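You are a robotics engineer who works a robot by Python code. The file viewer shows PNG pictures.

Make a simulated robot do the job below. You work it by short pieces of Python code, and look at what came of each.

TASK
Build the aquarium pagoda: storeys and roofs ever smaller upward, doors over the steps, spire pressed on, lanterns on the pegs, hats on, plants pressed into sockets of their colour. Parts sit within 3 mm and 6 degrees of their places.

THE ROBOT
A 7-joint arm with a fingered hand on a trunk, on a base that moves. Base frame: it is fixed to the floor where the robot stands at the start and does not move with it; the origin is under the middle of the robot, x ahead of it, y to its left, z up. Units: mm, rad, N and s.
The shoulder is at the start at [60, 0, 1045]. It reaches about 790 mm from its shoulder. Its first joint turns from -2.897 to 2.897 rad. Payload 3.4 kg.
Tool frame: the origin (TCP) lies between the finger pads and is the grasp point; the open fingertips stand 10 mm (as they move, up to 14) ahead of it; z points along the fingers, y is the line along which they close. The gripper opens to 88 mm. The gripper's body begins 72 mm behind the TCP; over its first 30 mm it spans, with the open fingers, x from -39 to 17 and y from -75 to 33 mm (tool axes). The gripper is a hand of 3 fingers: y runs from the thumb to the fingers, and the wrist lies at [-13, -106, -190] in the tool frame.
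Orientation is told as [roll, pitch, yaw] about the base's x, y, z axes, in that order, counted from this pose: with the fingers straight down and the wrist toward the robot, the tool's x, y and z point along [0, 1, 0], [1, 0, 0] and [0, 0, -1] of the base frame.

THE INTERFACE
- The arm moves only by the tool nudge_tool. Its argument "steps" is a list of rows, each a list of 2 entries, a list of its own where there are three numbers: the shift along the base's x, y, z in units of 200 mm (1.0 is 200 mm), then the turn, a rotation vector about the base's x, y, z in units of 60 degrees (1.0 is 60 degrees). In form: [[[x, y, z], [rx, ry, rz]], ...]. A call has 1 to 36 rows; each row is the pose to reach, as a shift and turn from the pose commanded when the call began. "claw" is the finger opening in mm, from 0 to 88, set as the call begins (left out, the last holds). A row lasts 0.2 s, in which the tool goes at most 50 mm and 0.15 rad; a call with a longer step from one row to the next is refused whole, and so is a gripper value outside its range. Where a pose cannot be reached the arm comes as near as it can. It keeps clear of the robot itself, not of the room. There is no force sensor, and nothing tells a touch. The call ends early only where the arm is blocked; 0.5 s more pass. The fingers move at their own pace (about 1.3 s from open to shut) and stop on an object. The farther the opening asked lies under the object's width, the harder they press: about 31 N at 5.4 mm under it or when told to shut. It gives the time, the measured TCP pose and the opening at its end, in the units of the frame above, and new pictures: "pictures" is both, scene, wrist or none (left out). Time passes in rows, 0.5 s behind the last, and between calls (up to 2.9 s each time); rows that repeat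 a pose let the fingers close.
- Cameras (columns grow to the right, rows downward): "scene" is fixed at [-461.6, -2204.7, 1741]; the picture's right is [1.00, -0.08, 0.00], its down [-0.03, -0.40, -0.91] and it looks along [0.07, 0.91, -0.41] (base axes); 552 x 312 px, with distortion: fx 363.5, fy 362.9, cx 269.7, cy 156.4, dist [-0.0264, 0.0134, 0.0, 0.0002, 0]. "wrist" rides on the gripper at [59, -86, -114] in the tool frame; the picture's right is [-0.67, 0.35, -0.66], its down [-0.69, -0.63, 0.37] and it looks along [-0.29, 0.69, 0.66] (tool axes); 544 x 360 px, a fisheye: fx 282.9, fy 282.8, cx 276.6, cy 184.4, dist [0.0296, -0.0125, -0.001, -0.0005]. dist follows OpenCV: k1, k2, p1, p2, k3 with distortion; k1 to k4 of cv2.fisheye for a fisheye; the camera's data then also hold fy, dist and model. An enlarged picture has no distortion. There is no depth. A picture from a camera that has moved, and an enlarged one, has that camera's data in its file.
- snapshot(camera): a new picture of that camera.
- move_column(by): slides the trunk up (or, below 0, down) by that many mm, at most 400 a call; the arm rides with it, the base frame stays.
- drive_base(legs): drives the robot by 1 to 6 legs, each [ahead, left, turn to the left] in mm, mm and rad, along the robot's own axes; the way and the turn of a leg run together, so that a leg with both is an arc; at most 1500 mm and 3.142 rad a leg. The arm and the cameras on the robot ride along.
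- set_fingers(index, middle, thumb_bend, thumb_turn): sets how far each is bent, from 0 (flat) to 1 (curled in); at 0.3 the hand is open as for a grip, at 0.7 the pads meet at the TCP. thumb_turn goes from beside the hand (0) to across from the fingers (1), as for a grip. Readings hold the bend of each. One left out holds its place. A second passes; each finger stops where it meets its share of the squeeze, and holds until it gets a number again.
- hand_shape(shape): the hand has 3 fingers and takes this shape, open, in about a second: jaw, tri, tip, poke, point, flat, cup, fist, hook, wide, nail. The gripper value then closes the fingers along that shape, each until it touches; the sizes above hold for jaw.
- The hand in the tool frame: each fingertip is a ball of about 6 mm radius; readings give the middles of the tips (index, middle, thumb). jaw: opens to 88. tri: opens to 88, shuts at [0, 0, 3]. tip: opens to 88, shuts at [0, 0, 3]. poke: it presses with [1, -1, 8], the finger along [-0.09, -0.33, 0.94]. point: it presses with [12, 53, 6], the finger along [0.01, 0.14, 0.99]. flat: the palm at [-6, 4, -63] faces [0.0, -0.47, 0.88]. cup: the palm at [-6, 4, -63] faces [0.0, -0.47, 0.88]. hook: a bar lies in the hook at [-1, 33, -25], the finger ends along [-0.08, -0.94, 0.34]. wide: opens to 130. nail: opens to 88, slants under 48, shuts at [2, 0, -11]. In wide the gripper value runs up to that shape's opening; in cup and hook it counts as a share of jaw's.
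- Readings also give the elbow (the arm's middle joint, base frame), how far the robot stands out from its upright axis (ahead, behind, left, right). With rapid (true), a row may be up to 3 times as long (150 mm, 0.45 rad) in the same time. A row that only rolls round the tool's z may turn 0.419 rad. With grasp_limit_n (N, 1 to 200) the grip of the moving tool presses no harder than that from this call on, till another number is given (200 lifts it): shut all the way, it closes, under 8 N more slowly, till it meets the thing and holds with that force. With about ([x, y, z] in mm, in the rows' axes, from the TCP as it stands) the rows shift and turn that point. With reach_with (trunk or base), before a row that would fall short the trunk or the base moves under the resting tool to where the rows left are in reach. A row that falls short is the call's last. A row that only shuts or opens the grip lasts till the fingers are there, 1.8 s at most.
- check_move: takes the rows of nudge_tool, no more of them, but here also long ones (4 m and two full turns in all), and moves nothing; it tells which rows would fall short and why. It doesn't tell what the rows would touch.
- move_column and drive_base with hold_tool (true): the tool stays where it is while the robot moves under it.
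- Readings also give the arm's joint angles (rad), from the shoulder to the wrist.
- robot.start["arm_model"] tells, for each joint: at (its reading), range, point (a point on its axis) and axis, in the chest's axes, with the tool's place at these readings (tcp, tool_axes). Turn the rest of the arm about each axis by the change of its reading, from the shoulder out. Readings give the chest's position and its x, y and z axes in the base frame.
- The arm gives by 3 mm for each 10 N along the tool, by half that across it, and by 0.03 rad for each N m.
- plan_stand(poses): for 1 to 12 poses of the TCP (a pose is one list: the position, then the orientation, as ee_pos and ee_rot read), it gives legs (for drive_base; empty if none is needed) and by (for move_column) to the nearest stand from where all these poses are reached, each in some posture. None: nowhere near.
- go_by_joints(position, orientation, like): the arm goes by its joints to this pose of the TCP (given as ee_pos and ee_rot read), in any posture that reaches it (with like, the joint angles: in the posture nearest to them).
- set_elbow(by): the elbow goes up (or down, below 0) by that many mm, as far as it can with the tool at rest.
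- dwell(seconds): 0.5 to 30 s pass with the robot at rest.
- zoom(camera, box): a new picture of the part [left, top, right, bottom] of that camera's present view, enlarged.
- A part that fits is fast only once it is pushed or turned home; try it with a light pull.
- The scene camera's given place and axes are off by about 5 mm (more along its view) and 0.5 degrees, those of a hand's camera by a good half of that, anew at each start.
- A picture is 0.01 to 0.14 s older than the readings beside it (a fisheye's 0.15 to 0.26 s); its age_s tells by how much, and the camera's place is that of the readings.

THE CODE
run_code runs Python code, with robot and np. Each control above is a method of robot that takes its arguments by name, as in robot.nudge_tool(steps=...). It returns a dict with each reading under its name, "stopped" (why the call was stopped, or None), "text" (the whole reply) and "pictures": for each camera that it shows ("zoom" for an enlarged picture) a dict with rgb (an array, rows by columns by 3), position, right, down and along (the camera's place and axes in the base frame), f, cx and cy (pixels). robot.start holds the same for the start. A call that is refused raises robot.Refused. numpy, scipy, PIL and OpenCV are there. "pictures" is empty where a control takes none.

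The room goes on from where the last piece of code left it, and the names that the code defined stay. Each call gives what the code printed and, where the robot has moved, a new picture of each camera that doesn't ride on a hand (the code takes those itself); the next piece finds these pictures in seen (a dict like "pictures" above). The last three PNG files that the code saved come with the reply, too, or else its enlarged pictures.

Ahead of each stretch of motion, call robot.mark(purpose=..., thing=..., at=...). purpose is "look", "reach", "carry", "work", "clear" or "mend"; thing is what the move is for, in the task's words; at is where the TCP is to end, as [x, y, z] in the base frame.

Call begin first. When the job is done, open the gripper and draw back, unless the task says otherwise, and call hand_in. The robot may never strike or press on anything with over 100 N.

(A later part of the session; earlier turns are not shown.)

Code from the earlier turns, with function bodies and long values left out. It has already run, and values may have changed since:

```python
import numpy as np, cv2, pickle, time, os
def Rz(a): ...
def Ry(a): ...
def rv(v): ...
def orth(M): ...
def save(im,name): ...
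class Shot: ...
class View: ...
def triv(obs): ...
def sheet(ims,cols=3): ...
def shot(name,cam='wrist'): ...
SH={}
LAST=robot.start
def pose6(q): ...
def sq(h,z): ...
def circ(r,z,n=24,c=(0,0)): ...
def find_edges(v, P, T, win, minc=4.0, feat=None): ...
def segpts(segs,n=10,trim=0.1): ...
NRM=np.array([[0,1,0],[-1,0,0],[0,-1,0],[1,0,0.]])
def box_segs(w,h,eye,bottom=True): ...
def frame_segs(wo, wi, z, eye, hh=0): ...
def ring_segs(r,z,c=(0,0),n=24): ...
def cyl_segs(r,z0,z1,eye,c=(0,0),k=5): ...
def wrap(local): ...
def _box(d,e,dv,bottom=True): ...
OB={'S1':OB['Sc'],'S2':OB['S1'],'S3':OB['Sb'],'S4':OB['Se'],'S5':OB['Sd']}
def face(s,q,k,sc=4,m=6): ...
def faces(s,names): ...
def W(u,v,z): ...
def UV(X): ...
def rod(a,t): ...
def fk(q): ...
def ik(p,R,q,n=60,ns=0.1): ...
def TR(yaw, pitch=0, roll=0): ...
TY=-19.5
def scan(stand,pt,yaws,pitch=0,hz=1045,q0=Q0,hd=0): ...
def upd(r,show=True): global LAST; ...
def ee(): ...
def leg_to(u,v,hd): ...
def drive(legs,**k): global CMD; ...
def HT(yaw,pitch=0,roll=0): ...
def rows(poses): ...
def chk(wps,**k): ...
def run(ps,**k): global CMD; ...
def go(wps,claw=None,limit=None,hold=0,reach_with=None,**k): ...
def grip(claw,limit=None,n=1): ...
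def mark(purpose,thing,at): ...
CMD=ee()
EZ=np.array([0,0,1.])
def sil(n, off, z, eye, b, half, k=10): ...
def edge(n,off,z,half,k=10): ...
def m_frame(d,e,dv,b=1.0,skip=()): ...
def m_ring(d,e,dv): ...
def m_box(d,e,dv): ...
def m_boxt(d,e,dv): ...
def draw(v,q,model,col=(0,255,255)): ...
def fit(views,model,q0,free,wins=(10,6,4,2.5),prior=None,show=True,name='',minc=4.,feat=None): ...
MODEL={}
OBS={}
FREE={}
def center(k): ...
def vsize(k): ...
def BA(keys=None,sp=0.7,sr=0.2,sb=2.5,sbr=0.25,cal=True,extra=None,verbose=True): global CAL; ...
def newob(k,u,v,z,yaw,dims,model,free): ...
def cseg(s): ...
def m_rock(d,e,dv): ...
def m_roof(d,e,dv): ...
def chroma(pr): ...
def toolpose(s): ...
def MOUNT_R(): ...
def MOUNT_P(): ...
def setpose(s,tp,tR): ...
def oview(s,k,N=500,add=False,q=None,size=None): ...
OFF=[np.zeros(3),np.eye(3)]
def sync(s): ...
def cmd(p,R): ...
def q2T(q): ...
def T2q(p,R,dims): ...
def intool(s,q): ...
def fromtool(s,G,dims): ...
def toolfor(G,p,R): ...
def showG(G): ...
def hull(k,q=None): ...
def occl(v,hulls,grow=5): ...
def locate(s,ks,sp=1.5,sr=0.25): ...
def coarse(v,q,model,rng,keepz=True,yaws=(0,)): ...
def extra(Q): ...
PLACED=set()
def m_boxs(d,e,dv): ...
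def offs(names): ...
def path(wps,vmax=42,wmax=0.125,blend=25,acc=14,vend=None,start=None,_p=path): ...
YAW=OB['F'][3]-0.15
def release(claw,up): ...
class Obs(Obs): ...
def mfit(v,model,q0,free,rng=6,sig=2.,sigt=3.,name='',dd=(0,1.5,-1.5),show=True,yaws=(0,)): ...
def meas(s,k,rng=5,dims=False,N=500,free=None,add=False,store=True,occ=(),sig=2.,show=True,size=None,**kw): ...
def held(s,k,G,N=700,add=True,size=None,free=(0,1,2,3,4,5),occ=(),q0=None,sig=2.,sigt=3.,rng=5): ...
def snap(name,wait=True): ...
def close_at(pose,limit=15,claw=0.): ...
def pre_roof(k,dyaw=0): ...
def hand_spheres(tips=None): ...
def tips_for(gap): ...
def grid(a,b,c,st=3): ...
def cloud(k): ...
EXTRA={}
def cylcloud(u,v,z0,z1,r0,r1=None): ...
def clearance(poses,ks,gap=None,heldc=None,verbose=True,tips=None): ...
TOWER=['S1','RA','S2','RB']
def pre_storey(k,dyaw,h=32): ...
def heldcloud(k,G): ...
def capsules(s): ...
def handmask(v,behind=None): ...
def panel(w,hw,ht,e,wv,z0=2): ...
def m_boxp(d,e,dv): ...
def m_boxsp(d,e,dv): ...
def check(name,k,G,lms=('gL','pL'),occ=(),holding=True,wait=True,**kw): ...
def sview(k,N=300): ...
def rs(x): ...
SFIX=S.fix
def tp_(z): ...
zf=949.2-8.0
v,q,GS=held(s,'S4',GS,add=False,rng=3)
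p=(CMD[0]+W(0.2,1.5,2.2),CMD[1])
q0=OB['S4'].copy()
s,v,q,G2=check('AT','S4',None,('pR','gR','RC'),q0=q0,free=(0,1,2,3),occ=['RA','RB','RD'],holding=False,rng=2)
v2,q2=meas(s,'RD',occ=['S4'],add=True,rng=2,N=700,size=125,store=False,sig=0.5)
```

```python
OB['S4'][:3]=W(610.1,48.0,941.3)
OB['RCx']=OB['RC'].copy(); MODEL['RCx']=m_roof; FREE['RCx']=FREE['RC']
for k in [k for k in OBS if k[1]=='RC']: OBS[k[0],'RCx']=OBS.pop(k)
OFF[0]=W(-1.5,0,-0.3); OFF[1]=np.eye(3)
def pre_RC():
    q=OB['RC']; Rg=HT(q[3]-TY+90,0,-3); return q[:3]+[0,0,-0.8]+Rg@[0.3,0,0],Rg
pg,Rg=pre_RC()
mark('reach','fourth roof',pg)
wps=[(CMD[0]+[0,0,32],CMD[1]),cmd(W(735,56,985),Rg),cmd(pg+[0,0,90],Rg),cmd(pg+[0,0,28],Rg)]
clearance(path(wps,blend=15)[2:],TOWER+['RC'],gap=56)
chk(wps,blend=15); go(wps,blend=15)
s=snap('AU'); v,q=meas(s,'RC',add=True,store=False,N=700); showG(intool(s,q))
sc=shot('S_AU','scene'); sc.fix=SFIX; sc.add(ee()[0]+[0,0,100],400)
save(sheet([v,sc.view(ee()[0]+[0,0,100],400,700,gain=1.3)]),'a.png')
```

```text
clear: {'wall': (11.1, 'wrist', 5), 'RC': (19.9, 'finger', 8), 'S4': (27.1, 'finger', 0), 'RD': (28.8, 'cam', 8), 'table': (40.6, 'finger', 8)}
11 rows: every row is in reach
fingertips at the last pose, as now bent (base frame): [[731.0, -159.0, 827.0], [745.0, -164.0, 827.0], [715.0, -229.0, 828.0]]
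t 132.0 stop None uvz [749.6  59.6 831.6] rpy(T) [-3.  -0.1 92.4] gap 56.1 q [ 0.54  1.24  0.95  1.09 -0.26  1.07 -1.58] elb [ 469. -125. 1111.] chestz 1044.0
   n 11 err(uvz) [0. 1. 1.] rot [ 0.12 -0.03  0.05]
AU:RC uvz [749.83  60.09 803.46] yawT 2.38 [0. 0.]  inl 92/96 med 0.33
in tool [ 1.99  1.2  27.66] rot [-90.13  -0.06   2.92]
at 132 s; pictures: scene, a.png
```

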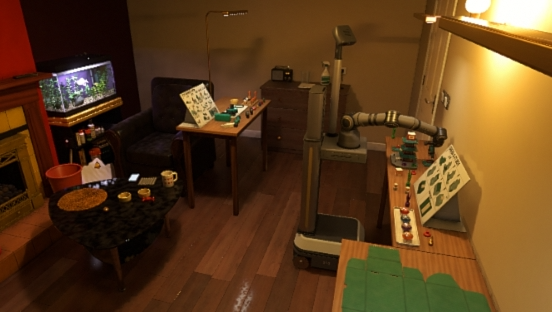

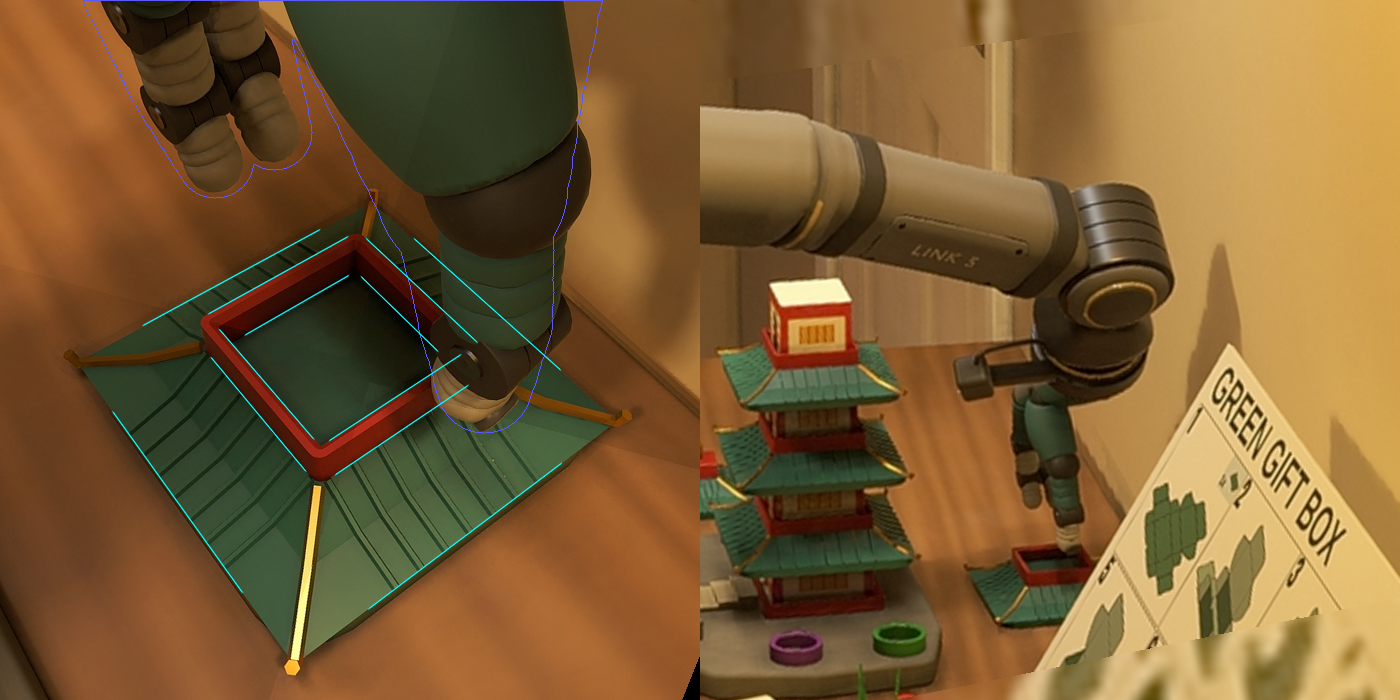

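```python
OB['RC']=q; sync(s); pg,Rg=pre_RC()
go([cmd(pg,Rg)],vmax=15,acc=10)
assert abs(ee()[0][2]-CMD[0][2])<3.5
grip(0,limit=15)
s=snap('AV'); s.holding=True; v,q,GS=held(s,'RC',None,q0=OB['RC'].copy()); print(LAST['finger_gap'],LAST['fingertips'])
save(v.out,'a.png')
```

```text
OFF [-0.92 -0.24 -0.64] [-0.05 -0.09 -0.18]
t 133.6 stop None uvz [748.2  59.3 802.4] rpy(T) [-3.  -0.1 92.6] gap 56.1 q [ 0.53  1.29  0.92  1.09 -0.27  1.03 -1.6 ] elb [ 471. -123. 1094.] chestz 1044.0
   n 4 err(uvz) [-0.4 -0.6  0.4] rot [0.11 0.11 0.36]
t 135.0 stop None uvz [748.   59.2 802.5] rpy(T) [-3.  -0.2 92.4] gap 37.1 q [ 0.53  1.29  0.92  1.09 -0.27  1.02 -1.6 ] elb [ 470. -125. 1097.] chestz 1044.0
   n 1 err(uvz) [-0.6 -0.6  0.5] rot [0.23 0.06 0.19]
   tips [[4.7, 23.4, 2.7], [-9.7, 23.6, 3.4], [-0.4, -26.2, 1.6]] bend [0.54, 0.54, 0.52, 1.0]
AV:RC uvz [749.32  60.79 803.17] yawT 2.01 [0.05 0.2 ]  inl 66/79 med 0.11
in tool [-1.31  0.67 -0.15] rot [-90.46  -0.12   3.13]
35.1 [[4.7, 23.4, 2.7], [-9.7, 23.6, 3.4], [0.7, -25.1, 2.3]]
at 136 s; pictures: scene, a.png
```

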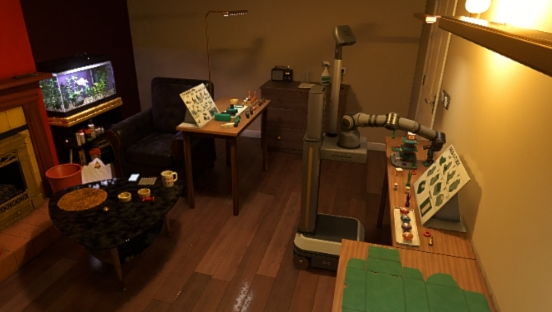

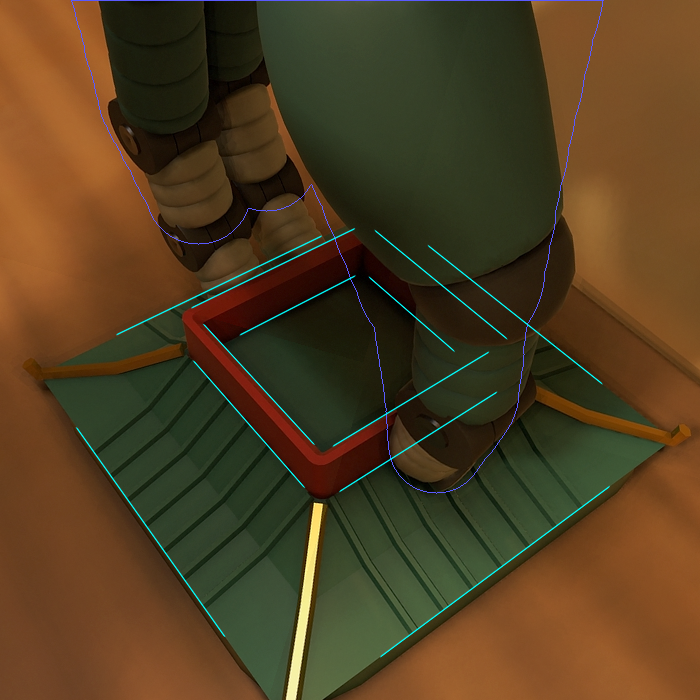

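```python
OFF[0]=W(-1.2,0.3,-0.3); OFF[1]=np.eye(3)
AX=W(610.2,48.2,0)[:2]; zt=941.3+36+20; Rt_=Rz(YAW-0.1)
mark('carry','fourth roof',tp_(zt)[0])
wps=[(CMD[0]+W(-3,0,160),CMD[1]),(W(715,55,1028),tp_(0)[1]),tp_(zt+27),tp_(zt+10)]
clearance(path(wps,blend=18)[1:],TOWER,heldc=heldcloud('RC',GS))
chk(wps,blend=18); go(wps,blend=18,vmax=36)
s,v,q,GS=check('AW','RC',GS,('pR','gR'),occ=['RA','RB','RD','S4'],sigt=5)
vb,qb=meas(s,'RD',add=True,occ=['RC','S4'],rng=0,free=[0,1,3],N=600); print(UV(OB['RD']))
save(sheet([v,vb]),'a.png')
```

```text
clear: {'wall': (13.3, 'wrist', 0), 'S4': (17.8, 'held', 10), 'RD': (30.5, 'cam', 0), 'table': (37.7, 'held', 0), 'RA': (43.6, 'held', 0)}
12 rows: every row is in reach
fingertips at the last pose, as now bent (base frame): [[591.0, -134.0, 1004.0], [604.0, -137.0, 1004.0], [581.0, -181.0, 1005.0]]
t 138.8 stop None uvz [ 606.9   48.  1004.9] rpy(T) [-3.  -0.  91.8] gap 35.2 q [ 1.22  0.62  1.42  1.81  0.03  1.1  -1.49] elb [ 323. -155. 1257.] chestz 1045.1
   n 13 err(uvz) [-0.8  0.2 -1.9] rot [-0.1   0.09  0.02]
locate AW [ 1.98 -1.17 -0.71] [-0.04 -0.07  0.01] sd [0.36 0.37 0.27 0.11 0.11 0.04] [('pR', 0.1), ('gR', 0.12)]
AW:RC uvz [ 610.01   47.86 1005.36] yawT 1.22 [-0.44 -0.28]  inl 72/79 med 0.14
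in tool [-0.98  0.54 -0.29] rot [-90.74  -0.35   2.84]
hand off aim [ 0.14 -0.2  -2.06]
AW:RD uvz [609.58  48.64 949.17] yawT 1.52 [0. 0.]  inl 18/20 med 0.27
[610.    48.3  949.17]
at 139 s; pictures: scene, a.png
```

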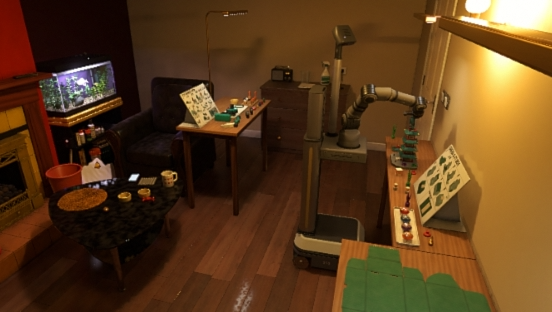

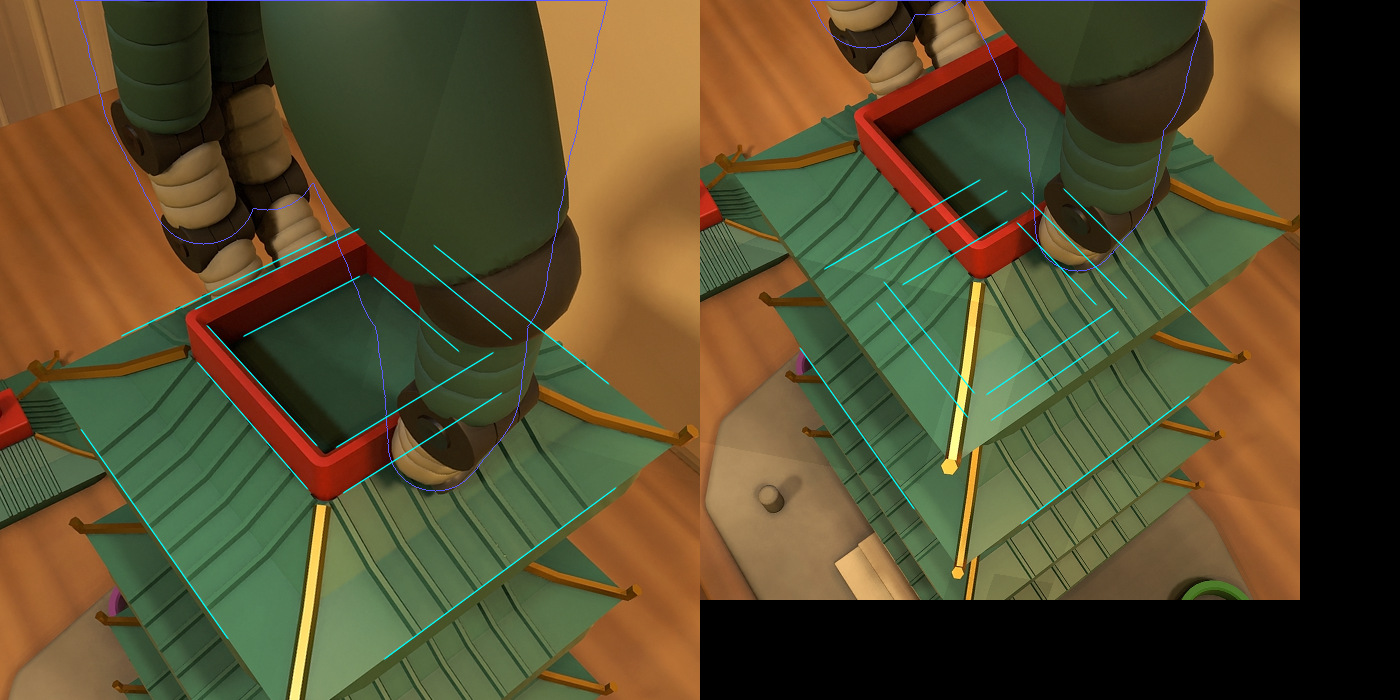

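```python
sync(s); AX=W(609.8,48.7,0)[:2]
run([tp_(zt+z) for z in (6.5,4.5,2.5,0.5,-1.5,-2.5)])
s,v,q,G2=check('AX','RC',GS,('pR','gR'),occ=['RA','RB','RD','S4'],rng=3); print('seat',zt)
vb,qb=meas(s,'RD',add=True,occ=['RC','S4'],rng=0,free=[0,1,3],N=600)
save(sheet([v]),'a.png')
```

```text
OFF [-1.34  0.5   1.76] [ 0.22 -0.   -0.19]
t 140.6 stop None uvz [606.8  49.9 996.5] rpy(T) [-3.  -0.5 92. ] gap 35.1 q [ 1.22  0.63  1.41  1.83  0.02  1.07 -1.5 ] elb [ 324. -157. 1253.] chestz 1045.1
   n 6 err(uvz) [-0.7  1.3  0.3] rot [-0.07 -0.18  0.09]
locate AX [ 1.6  -1.26 -1.24] [-0.03 -0.06  0.03] sd [0.34 0.36 0.27 0.11 0.11 0.04] [('pR', 0.1), ('gR', 0.11)]
AX:RC uvz [609.08  49.03 996.83] yawT 1.40 [-0.01  0.09]  inl 72/79 med 0.20
in tool [-1.26  0.56 -0.42] rot [-90.52  -0.51   3.16]
hand off aim [-0.99  0.31  1.89]
seat 997.3
AX:RD uvz [609.25  48.59 949.17] yawT 1.44 [0. 0.]  inl 19/20 med 0.09
at 141 s; pictures: scene, a.png
```

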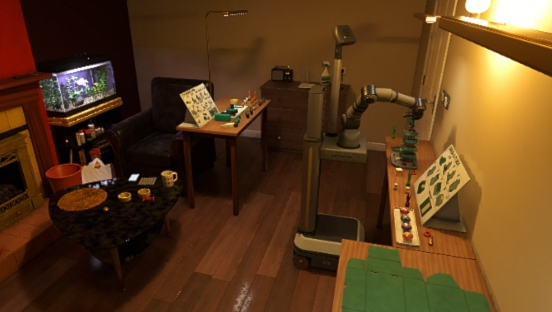

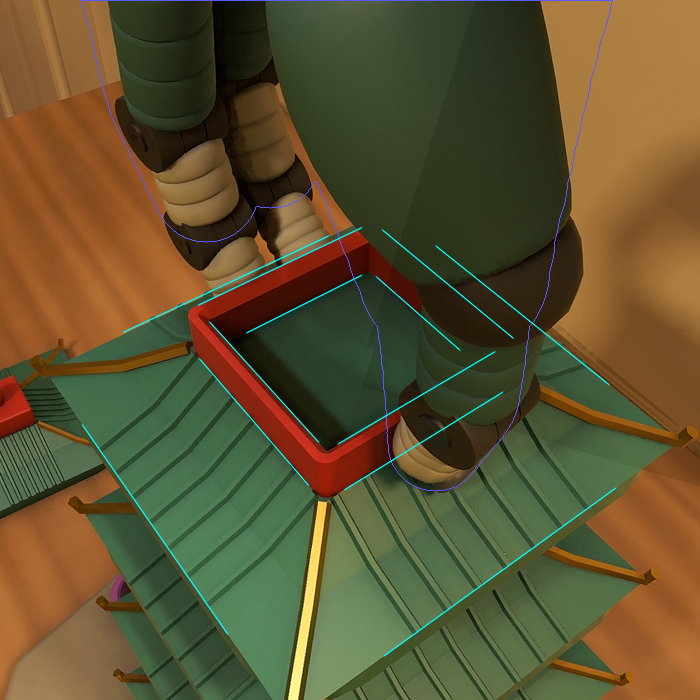

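```python
mark('clear','fourth roof',CMD[0]+[0,0,30])
release(53,2.2)
q0=OB['RC'].copy(); q0[4:6]=0
s,v,q,G2=check('AY','RC',None,('pR','gR'),q0=q0,free=(0,1,2,3),occ=['RA','RB','RD'],holding=False,rng=2); PLACED.add('RC'); TOWER.append('RC')
vb,qb=meas(s,'RD',add=True,occ=['RC','S4'],rng=0,free=[0,1,3],N=600)
OB['RC'][:2]+=OB['RD'][:2]-qb[:2]; print('RC',UV(OB['RC']))
OFF[0]=W(-0.5,0,0); OFF[1]=np.eye(3)
OB['S5x']=OB['S5'].copy(); MODEL['S5x']=m_box; FREE['S5x']=FREE['S5']
for k in [k for k in OBS if k[1]=='S5']: OBS[k[0],'S5x']=OBS.pop(k)
pg,Rg=pre_storey('S5',0)
mark('reach','smallest storey',pg)
wps=[(CMD[0]+[0,0,30],CMD[1]),cmd(W(580,-80,1015),HT(65)),cmd(pg+[0,0,90],HT(22)),cmd(pg+[0,0,30],Rg)]
clearance(path(wps,blend=15)[2:],TOWER+['S5','gplant','pplantB','board','hat1'],gap=53)
chk(wps,blend=15); go(wps,blend=15)
s=snap('AZ'); MODEL['S5']=m_boxp; OB['S5'][6:]=[33.3,35.8]; v2,q=meas(s,'S5',add=True,store=False,N=600); showG(intool(s,q))
save(sheet([v,v2]),'a.png'); save(s.full,'b.png')
```

```text
t 142.3 stop None uvz [605.4  49.1 998.5] rpy(T) [-3.  -0.5 92. ] gap 52.2 q [ 1.22  0.63  1.42  1.82  0.03  1.08 -1.5 ] elb [ 321. -157. 1253.] chestz 1045.1
   n 4 err(uvz) [-2.1  0.5  0.1] rot [-0.07 -0.18  0.09]
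locate AY [ 2.06 -1.52 -0.92] [-0.04 -0.1   0.  ] sd [0.35 0.36 0.27 0.11 0.11 0.04] [('pR', 0.14), ('gR', 0.11)]
AY:RC uvz [609.35  48.35 996.92] yawT 1.38 [0. 0.]  inl 67/71 med 0.23
in tool [-1.44  0.6   1.36] rot [-90.54  -0.44   3.04]
hand off aim [-0.99 -0.44  1.54]
AY:RD uvz [609.3   48.6  949.17] yawT 1.45 [0. 0.]  inl 19/20 med 0.08
RC [610.05  48.05 996.92]
clear: {'RC': (18.3, 'finger', 0), 'S5': (18.3, 'finger', 12), 'S4': (37.4, 'finger', 0)}
15 rows: every row is in reach
fingertips at the last pose, as now bent (base frame): [[497.0, -324.0, 835.0], [497.0, -338.0, 835.0], [431.0, -325.0, 835.0]]
t 146.9 stop None uvz [ 548.6 -152.8  837.4] rpy(T) [-0.3  0.1 15.4] gap 52.4 q [ 1.79  0.59  1.14  2.4   0.18  0.12 -1.25] elb [ 234. -182. 1252.] chestz 1045.1
   n 15 err(uvz) [ 1.   1.  -0.4] rot [-0.35 -0.04  0.01]
AZ:S5 uvz [ 547.48 -153.71  779.94] yawT 15.50 [0. 0.]  inl 73/76 med 0.19
in tool [-0.55 -1.06 57.92] rot [-0.1   0.2  -0.02]
at 147 s; pictures: scene, a.png, b.png
```

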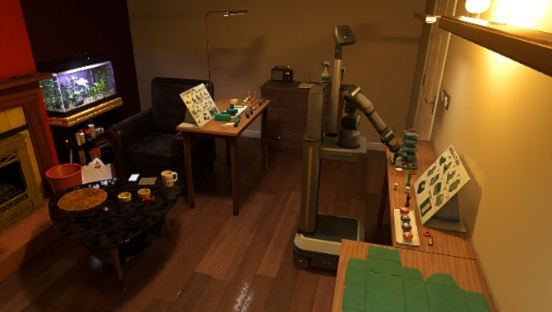

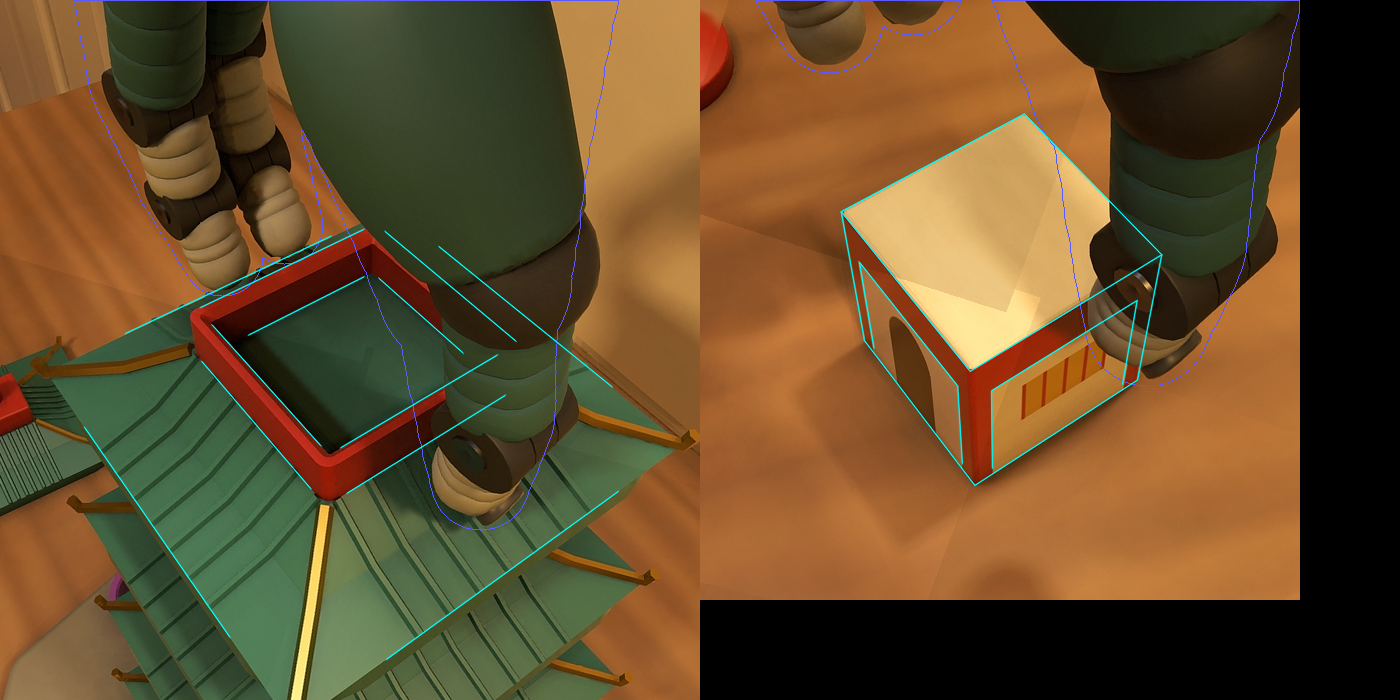

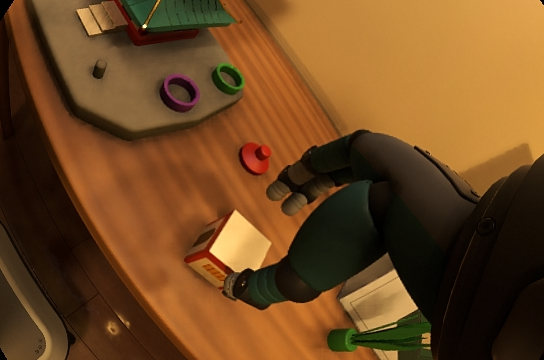

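```python
s.add(W(640,-112,790),55); s.add(W(553,-5,800),45); s.add(W(592,-290,800),70); s.add(OB['pR'][:3],50); s.add(OB['gR'][:3],50)
OB['S5']=q; sync(s); pg,Rg=pre_storey('S5',0)
go([cmd(pg,Rg)],vmax=15,acc=10)
assert abs(ee()[0][2]-CMD[0][2])<3.5
grip(0,limit=15)
s=snap('BA'); s.holding=True; v0,q,GS=held(s,'S5',None,q0=OB['S5'].copy(),free=(0,1,2,3),N=600)
assert np.linalg.norm(GS[0]-[0,0,28.5])<4
AX=W(610.1,48.2,0)[:2]; Rt_=Rz(YAW+90); zf=997.2-8.0
OFF[0]=W(-1.5,0.5,0.8); OFF[1]=np.eye(3)
mark('carry','smallest storey',tp_(zf)[0])
wps=[(CMD[0]+[0,0,50],CMD[1]),(W(565,-115,1000),HT(45)),(W(598,-10,1058),HT(78)),tp_(zf+35),tp_(zf+14)]
clearance(path(wps,blend=18)[1:-1],TOWER+['gplant','pplantB','board'],heldc=heldcloud('S5',GS))
chk(wps,blend=18); go(wps,blend=18)
s,v,q,GS=check('BB','S5',GS,('pR','gR'),occ=['RA','RB','RD','RC'],rng=4)
v2,q2=meas(s,'RC',add=True,occ=['S5'],rng=2,N=700,size=120,store=False,sig=0.5); print('RC known',UV(OB['RC']))
save(sheet([v,v2]),'a.png')
```

```text
OFF [-0.79 -1.05 -0.01] [ 0.2   0.04 -0.18]
t 148.7 stop None uvz [ 545.2 -153.3  809.2] rpy(T) [ 0.1 -0.2 15.5] gap 52.4 q [ 1.7   0.7   1.02  2.39  0.13  0.05 -1.28] elb [ 241. -206. 1232.] chestz 1045.1
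   n 4 err(uvz) [-1.4  1.2  0.8] rot [-0.05 -0.17  0.16]
t 150.6 stop None uvz [ 546.7 -153.   809.8] rpy(T) [ 0.1 -0.2 15.5] gap 28.5 q [ 1.7   0.69  1.02  2.38  0.13  0.05 -1.28] elb [ 243. -200. 1232.] chestz 1045.1
   n 1 err(uvz) [0.1 1.5 1.4] rot [-0.05 -0.17  0.16]
   tips [[4.4, 18.5, 3.0], [-9.1, 19.1, 2.6], [-0.1, -22.4, 1.7]] bend [0.58, 0.58, 0.56, 1.0]
BA:S5 uvz [ 546.11 -154.75  779.67] yawT 14.91 [0. 0.]  inl 53/65 med 0.28
in tool [-1.06  0.11 29.33] rot [-0.6  -0.32  0.03]
clear: {'RC': (10.3, 'held', 13), 'S4': (29.7, 'held', 13), 'table': (39.2, 'held', 0)}
16 rows: every row is in reach
fingertips at the last pose, as now bent (base frame): [[591.0, -137.0, 1030.0], [603.0, -140.0, 1030.0], [582.0, -177.0, 1031.0]]
t 154.7 stop None uvz [ 606.7   49.2 1031.9] rpy(T) [ 0.2 -0.1 92. ] gap 28.2 q [ 1.17  0.6   1.4   1.7   0.05  1.22 -1.43] elb [ 328. -147. 1259.] chestz 1044.7
   n 16 err(uvz) [-1.   0.7 -1.4] rot [ 0.03 -0.15 -0.04]
locate BB [ 1.48  0.54 -0.08] [ 0.04 -0.09  0.01] sd [0.41 0.42 0.28 0.11 0.1  0.04] [('pR', 0.1), ('gR', 0.1)]
BB:S5 uvz [ 611.96   47.87 1003.47] yawT 92.75 [-1.18  0.62]  inl 55/65 med 0.29
in tool [-2.26  0.   29.09] rot [ 0.7  -1.18  0.63]
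hand off aim [ 0.49 -0.26  0.03]
BB:RC uvz [609.29  48.07 997.2 ] yawT 1.35 [0. 0.]  inl 63/69 med 0.12
RC known [610.05  48.05 996.92]
at 155 s; pictures: scene, a.png
```

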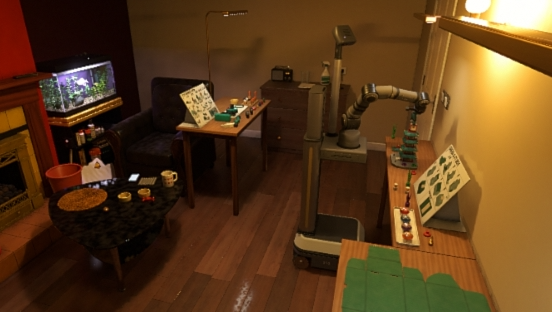

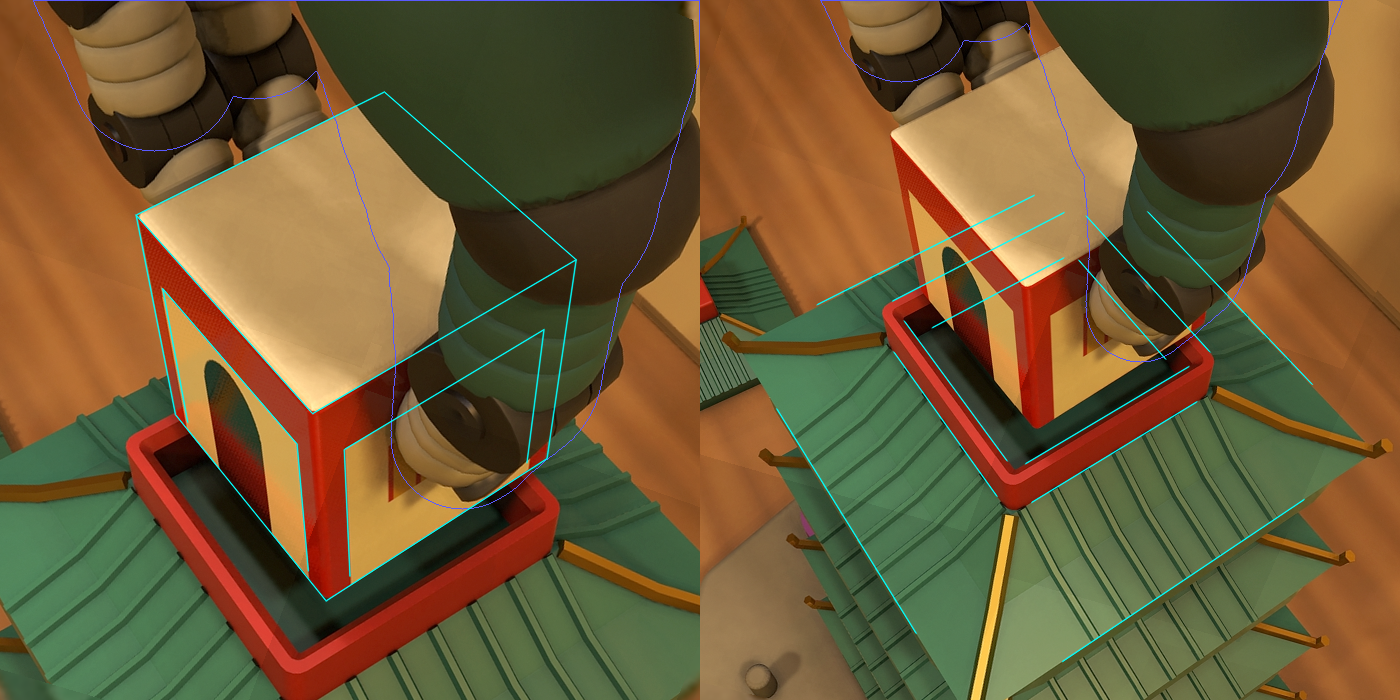

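```python
OB['RC'][2]=997.2
OBS[s.name,'RC']=v2.obs; locate(s,['pR','gR','RC'],sp=1.0,sr=0.15); sync(s)
AX=W(610.1,48.2,0)[:2]
run([tp_(zf+z) for z in (12.5,10.5,8.5,6.5)])
MODEL['S5']=m_boxsp
s,v,q,G2=check('BC','S5',GS,('pR','gR','RC'),occ=['S5'],rng=3); print(zf)
save(v.out,'a.png')
```

```text
locate BB [2.36 0.48 0.01] [ 0.06  0.13 -0.01] sd [0.08 0.08 0.18 0.02 0.02 0.04] [('pR', 0.13), ('gR', 0.15), ('RC', 0.18)]
OFF [-2.87  0.82  0.68] [ 0.    0.11 -0.02]
t 156.6 stop None uvz [ 605.1   48.3 1026.1] rpy(T) [ 1.3 -0.7 90.9] gap 28.2 q [ 1.17  0.61  1.39  1.72  0.06  1.21 -1.43] elb [ 328. -149. 1254.] chestz 1044.7
   n 4 err(uvz) [-0.5 -0.4  0.6] rot [ 0.07 -0.03  0.25]
locate BC [ 2.95 -1.21 -1.03] [-0.    0.19 -0.07] sd [0.1  0.1  0.19 0.03 0.03 0.04] [('pR', 0.15), ('gR', 0.1), ('RC', 0.24)]
BC:S5 uvz [609.24  48.28 996.21] yawT 90.54 [ 0.58 -0.41]  inl 46/55 med 0.23
in tool [-1.62  0.2  29.34] rot [-0.51 -0.82  0.34]
hand off aim [-0.1  -0.19  0.75]
989.2
at 157 s; pictures: scene, a.png
```

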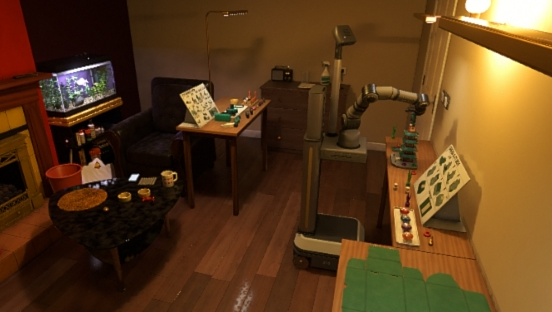

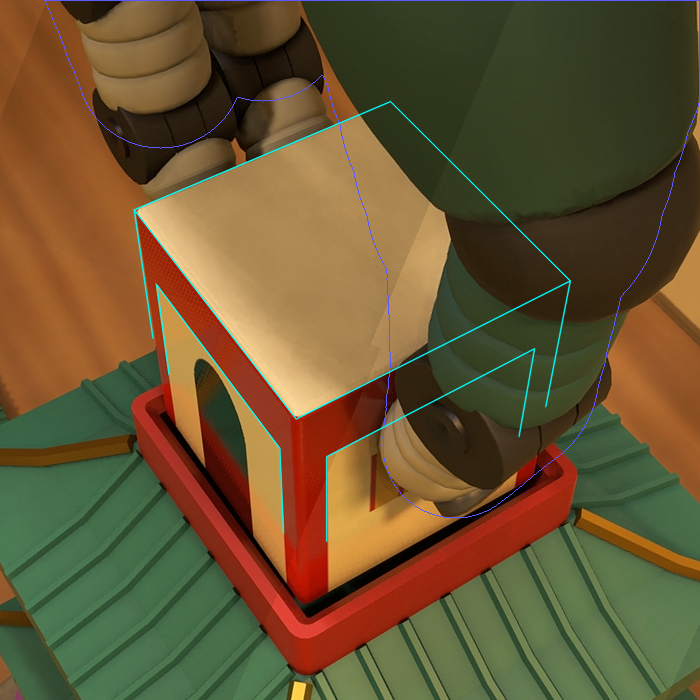

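```python
GS=G2; sync(s); AX=W(610.0,48.2,0)[:2]
run([tp_(zf+z) for z in (5,2.5,0,-1.5,-2)])
s,v,q,G2=check('BD','S5',GS,('pR','gR','RC'),occ=['S5'],rng=3); print(zf)
save(v.out,'a.png')
```

```text
OFF [-2.77  1.01 -0.06] [-0.15 -0.1  -0.34]
t 158.2 stop None uvz [ 607.8   49.6 1018.8] rpy(T) [ 0.5 -0.4 91.5] gap 28.2 q [ 1.16  0.62  1.39  1.73  0.05  1.18 -1.44] elb [ 330. -150. 1255.] chestz 1044.8
   n 5 err(uvz) [1.7 0.8 2.3] rot [ 0.21 -0.2  -0.06]
locate BD [ 2.48 -1.47 -0.22] [0.24 0.12 0.04] sd [0.1  0.11 0.19 0.03 0.03 0.04] [('pR', 0.1), ('gR', 0.09), ('RC', 0.27)]
BD:S5 uvz [610.3   47.73 989.22] yawT 90.86 [ 0.04 -0.11]  inl 44/55 med 0.18
in tool [-1.58  0.04 28.89] rot [-0.67 -0.7   0.46]
hand off aim [ 0.28 -0.42  1.57]
989.2
at 159 s; pictures: scene, a.png
```

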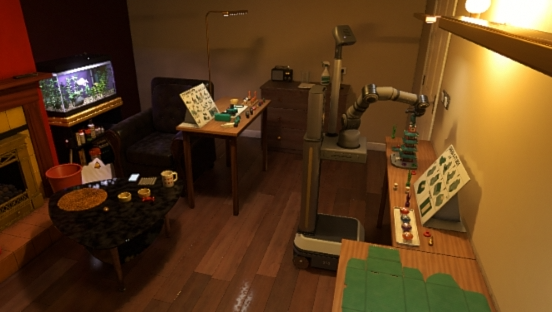

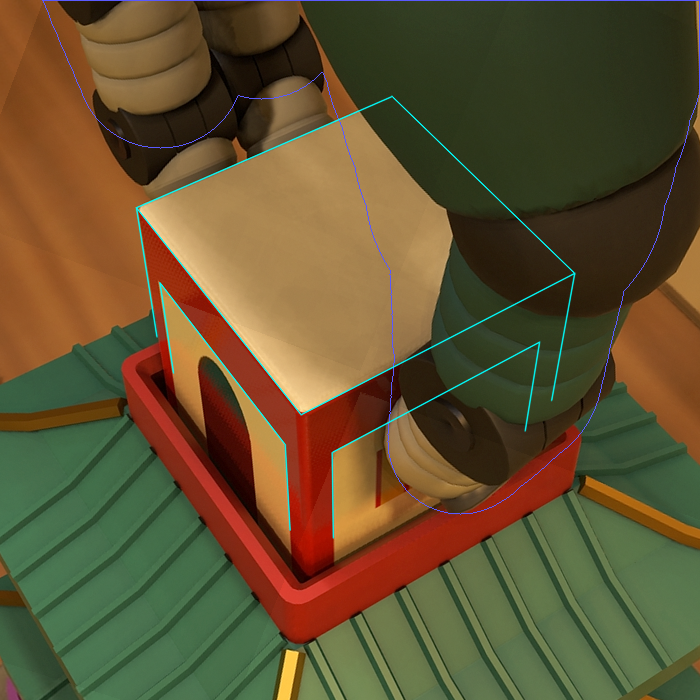

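```python
mark('clear','smallest storey',CMD[0]+[0,0,35])
release(50,2.0)
q0=OB['S5'].copy(); q0[4:6]=0
s,v,q,G2=check('BE','S5',None,('pR','gR','RC'),q0=q0,free=(0,1,2,3),occ=['S5'],holding=False,rng=2); PLACED.add('S5'); TOWER.append('S5')
def m_top(d,e,dv):
    wo,pr,ph,we,ze,foot=d; S=[]
    for n in NRM:
        if e@n>dv[0]/2: S.append(cseg(edge(n,wo/2,-foot,wo/2-2.5,8)))
        else:
            sg=sil(n,wo/2,0,e,0.9,wo/2-2,8); S.append(cseg(sg))
    for n in NRM:
        p=n*dv[3]/2-EZ*dv[4]; x=p+(e-p)*(-dv[5]-p[2])/(e[2]-p[2])
        if e@n>0 or x@n>dv[0]/2+1.0: S.append(edge(n,we/2,-ze,we*0.3,14))
    return S
newob('RT',562,258,803.6,-2,[22,4,10,78,20,8.8],m_top,[0,1,2,3,6,9,10,11])
vs=[]
for nm in ('A','AB','AR'):
    sh=SH[nm]; vv=oview(sh,'RT',500,size=130); qq=coarse(vv,OB['RT'],m_top,15,yaws=(-4,-2,0,2,4)); draw(vv,qq,m_top); print(nm,UV(qq),qq[3]-TY); vs.append(vv)
save(sheet([v]),'a.png'); save(sheet(vs),'b.png')
```

```text
t 160.1 stop None uvz [ 608.3   49.7 1019.2] rpy(T) [ 0.5 -0.4 91.5] gap 49.0 q [ 1.16  0.62  1.38  1.73  0.04  1.18 -1.44] elb [ 330. -151. 1256.] chestz 1044.7
   n 4 err(uvz) [2.3 0.9 0.7] rot [ 0.21 -0.2  -0.06]
locate BE [ 2.21 -1.21 -0.42] [0.17 0.06 0.04] sd [0.1  0.12 0.2  0.03 0.03 0.04] [('pR', 0.1), ('gR', 0.13), ('RC', 0.29)]
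BE:S5 uvz [609.6   46.74 990.93] yawT 90.83 [0. 0.]  inl 44/51 med 0.26
in tool [-0.83 -1.43 27.13] rot [-0.71 -0.7   0.48]
hand off aim [ 0.26  0.14 -0.47]
A [568.74 257.76 803.6 ] -2.0
AB [567.26 259.32 803.6 ] -2.0
AR [568.13 256.38 803.6 ] -2.0
at 161 s; pictures: scene, a.png, b.png
```

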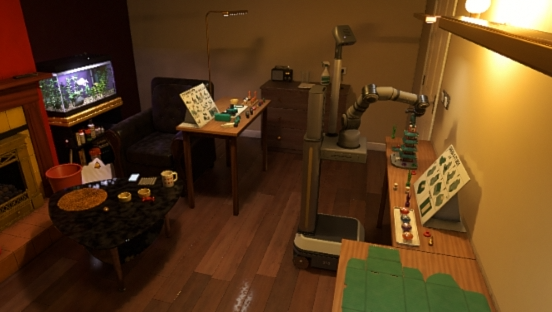

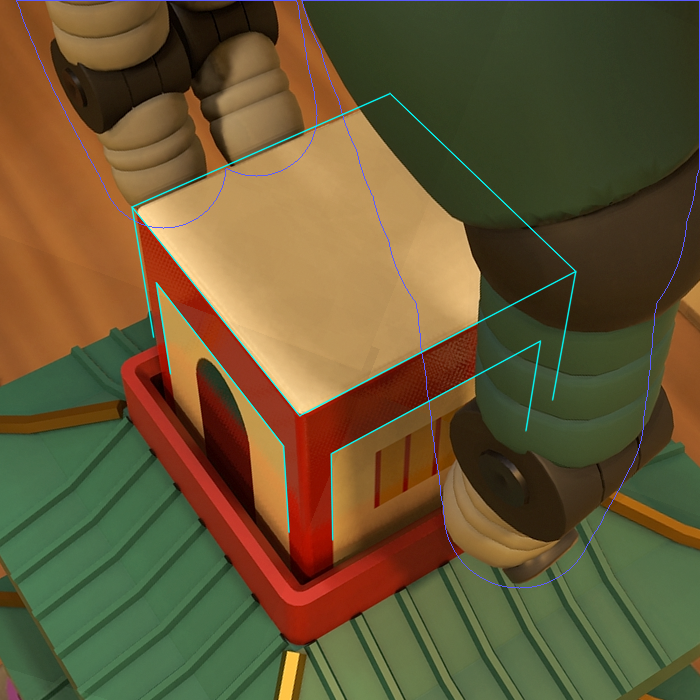

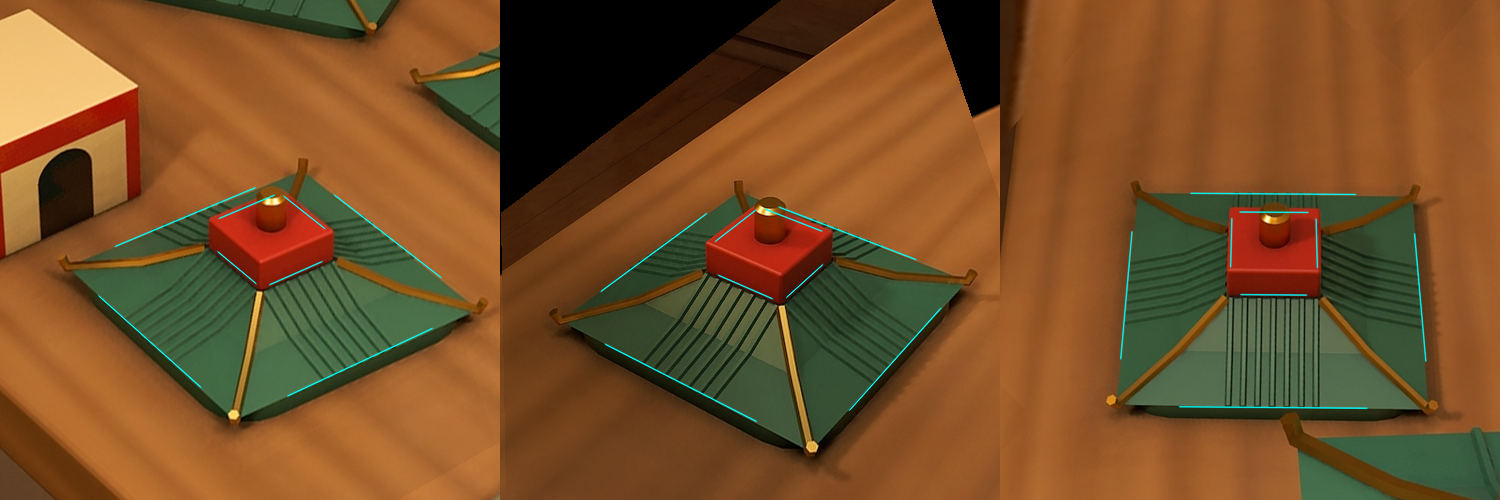

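```python
OB['S5'][:3]=W(610.25,47.8,989.2)
sh=SH['AB']
for l in ('gL','pL'): meas(sh,l,rng=4,N=200,show=False)
locate(sh,['gL','pL'],sp=1.,sr=0.12)
OB['RT'][:2]=W(568,257.5,0)[:2]; OB['RT'][6]=24
vs=[oview(SH[nm],'RT',600,size=120) for nm in ('A','AB','AR')]
q,O=fit(vs,m_top,OB['RT'],[0,1,2,3,6,9,10,11],wins=(12,8,6,4,3,2.5)); OB['RT']=q
vs2=[SH[nm].view(q[:3]+[0,0,3],45,500,gain=1.3) for nm in ('A','AB','AR')]
for vv in vs2:
    vv.line(circ(4,0)+q[:3]); vv.line(circ(4,9)+q[:3]); draw(vv,q,m_top)
save(sheet([x.out[50:550,50:550] for x in vs]+vs2),'a.png')
```

```text
POOR AB:pL 0.46
locate AB [ 1.25 -1.91  0.48] [-0.01  0.03  0.03] sd [0.15 0.3  0.53 0.12 0.11 0.11] [('gL', 0.49), ('pL', 0.53)]
 uvz [568.29 257.27 804.78] yawT -2.66 [ 0.    0.   23.8   4.   10.   77.81 21.03  9.65] n 192 med 0.38 out 6
at 161 s; pictures: a.png
```

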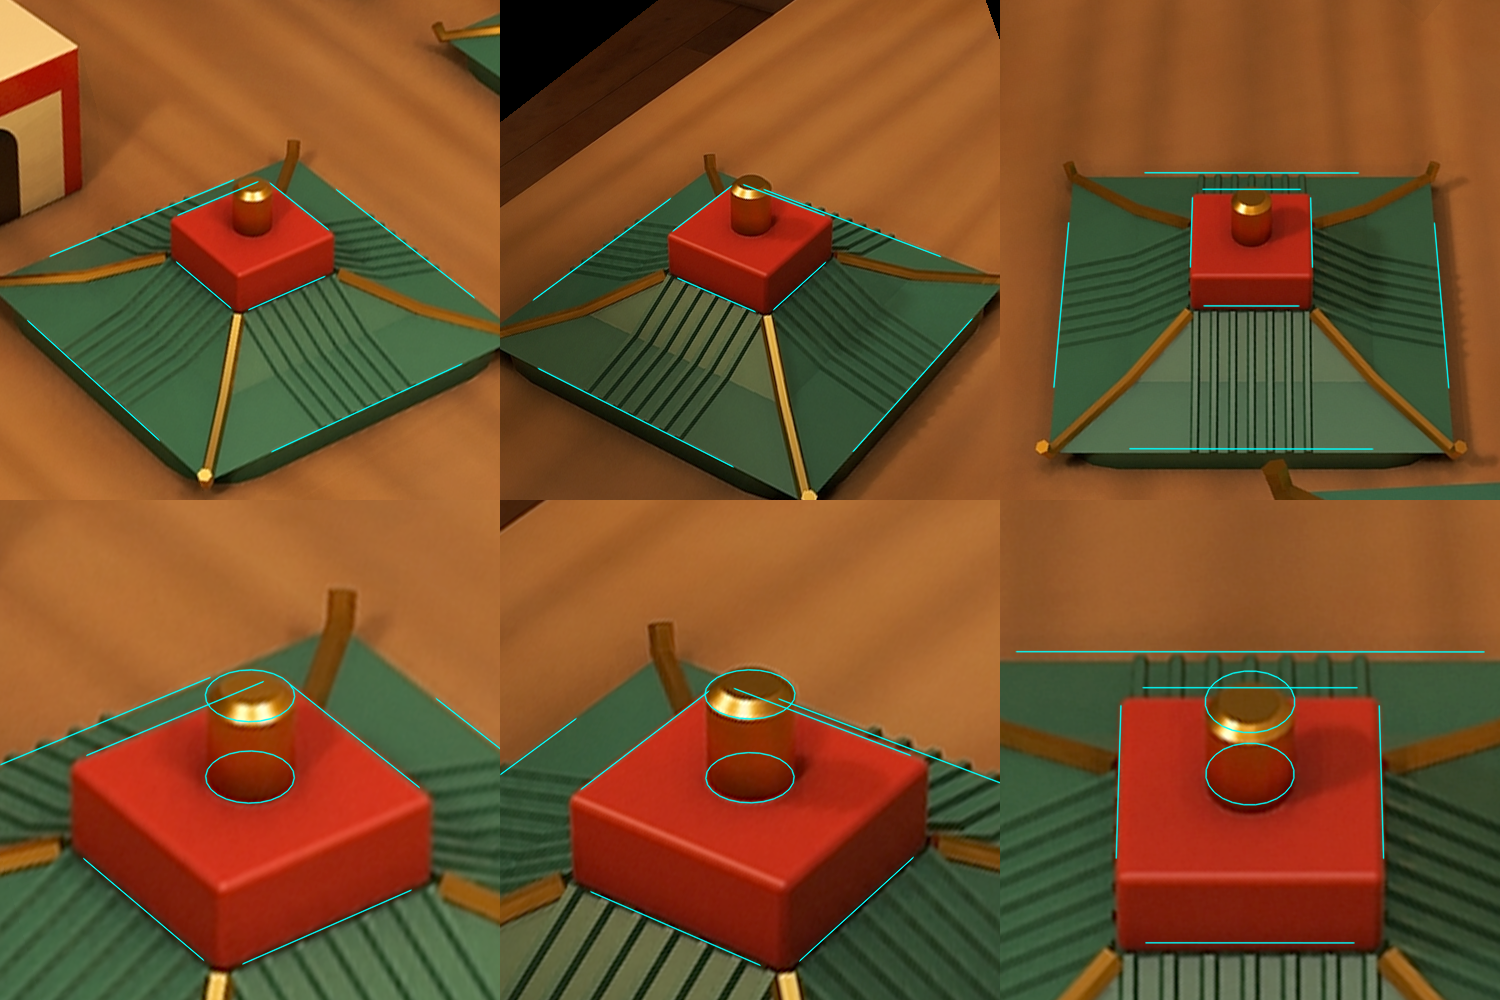

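```python
OB['RT'][6:]=[23.9,4,9,77.9,21,9.7]
OFF[0]=W(-0.8,0,-0.3); OFF[1]=np.eye(3)
EXTRA['gplantL']=cylcloud(545,490,780,910,12,20)
pg,Rg=pre_roof('RT')
mark('reach','top roof',pg)
wps=[(CMD[0]+[0,0,36],CMD[1]),cmd(W(590,150,1052),HT(45)),cmd(W(568,245,950),HT(5)),cmd(pg+[0,0,75],Rg),cmd(pg+[0,0,30],Rg)]
clearance(path(wps,blend=18)[2:],TOWER+['RT','gplantL'],gap=49)
chk(wps,blend=18); go(wps,blend=18,claw=44)
s=snap('BF'); v,q=meas(s,'RT',add=True,store=False,N=700,free=[0,1,2,3]); showG(intool(s,q))
save(sheet([v,s.full['rgb']]),'a.png')
```

```text
clear: {'S5': (18.0, 'finger', 1), 'RT': (25.0, 'finger', 16), 'table': (43.5, 'finger', 16)}
19 rows: every row is in reach
fingertips at the last pose, as now bent (base frame): [[651.0, 47.0, 831.0], [646.0, 34.0, 831.0], [591.0, 66.0, 831.0]]
t 165.4 stop None uvz [566.7 258.7 834.1] rpy(T) [-0.2 -0.3 -2.5] gap 43.9 q [ 1.56 -0.65  2.33  2.07 -0.39  0.25  1.4 ] elb [ 251.  155. 1239.] chestz 1044.4
   n 19 err(uvz) [-0.8  1.2  0.6] rot [-0.19 -0.34  0.16]
BF:RT uvz [567.93 258.3  805.06] yawT -2.67 [0. 0.]  inl 59/67 med 0.20
in tool [-0.11  0.58 29.68] rot [-0.04  0.1   0.17]
at 166 s; pictures: scene, a.png
```

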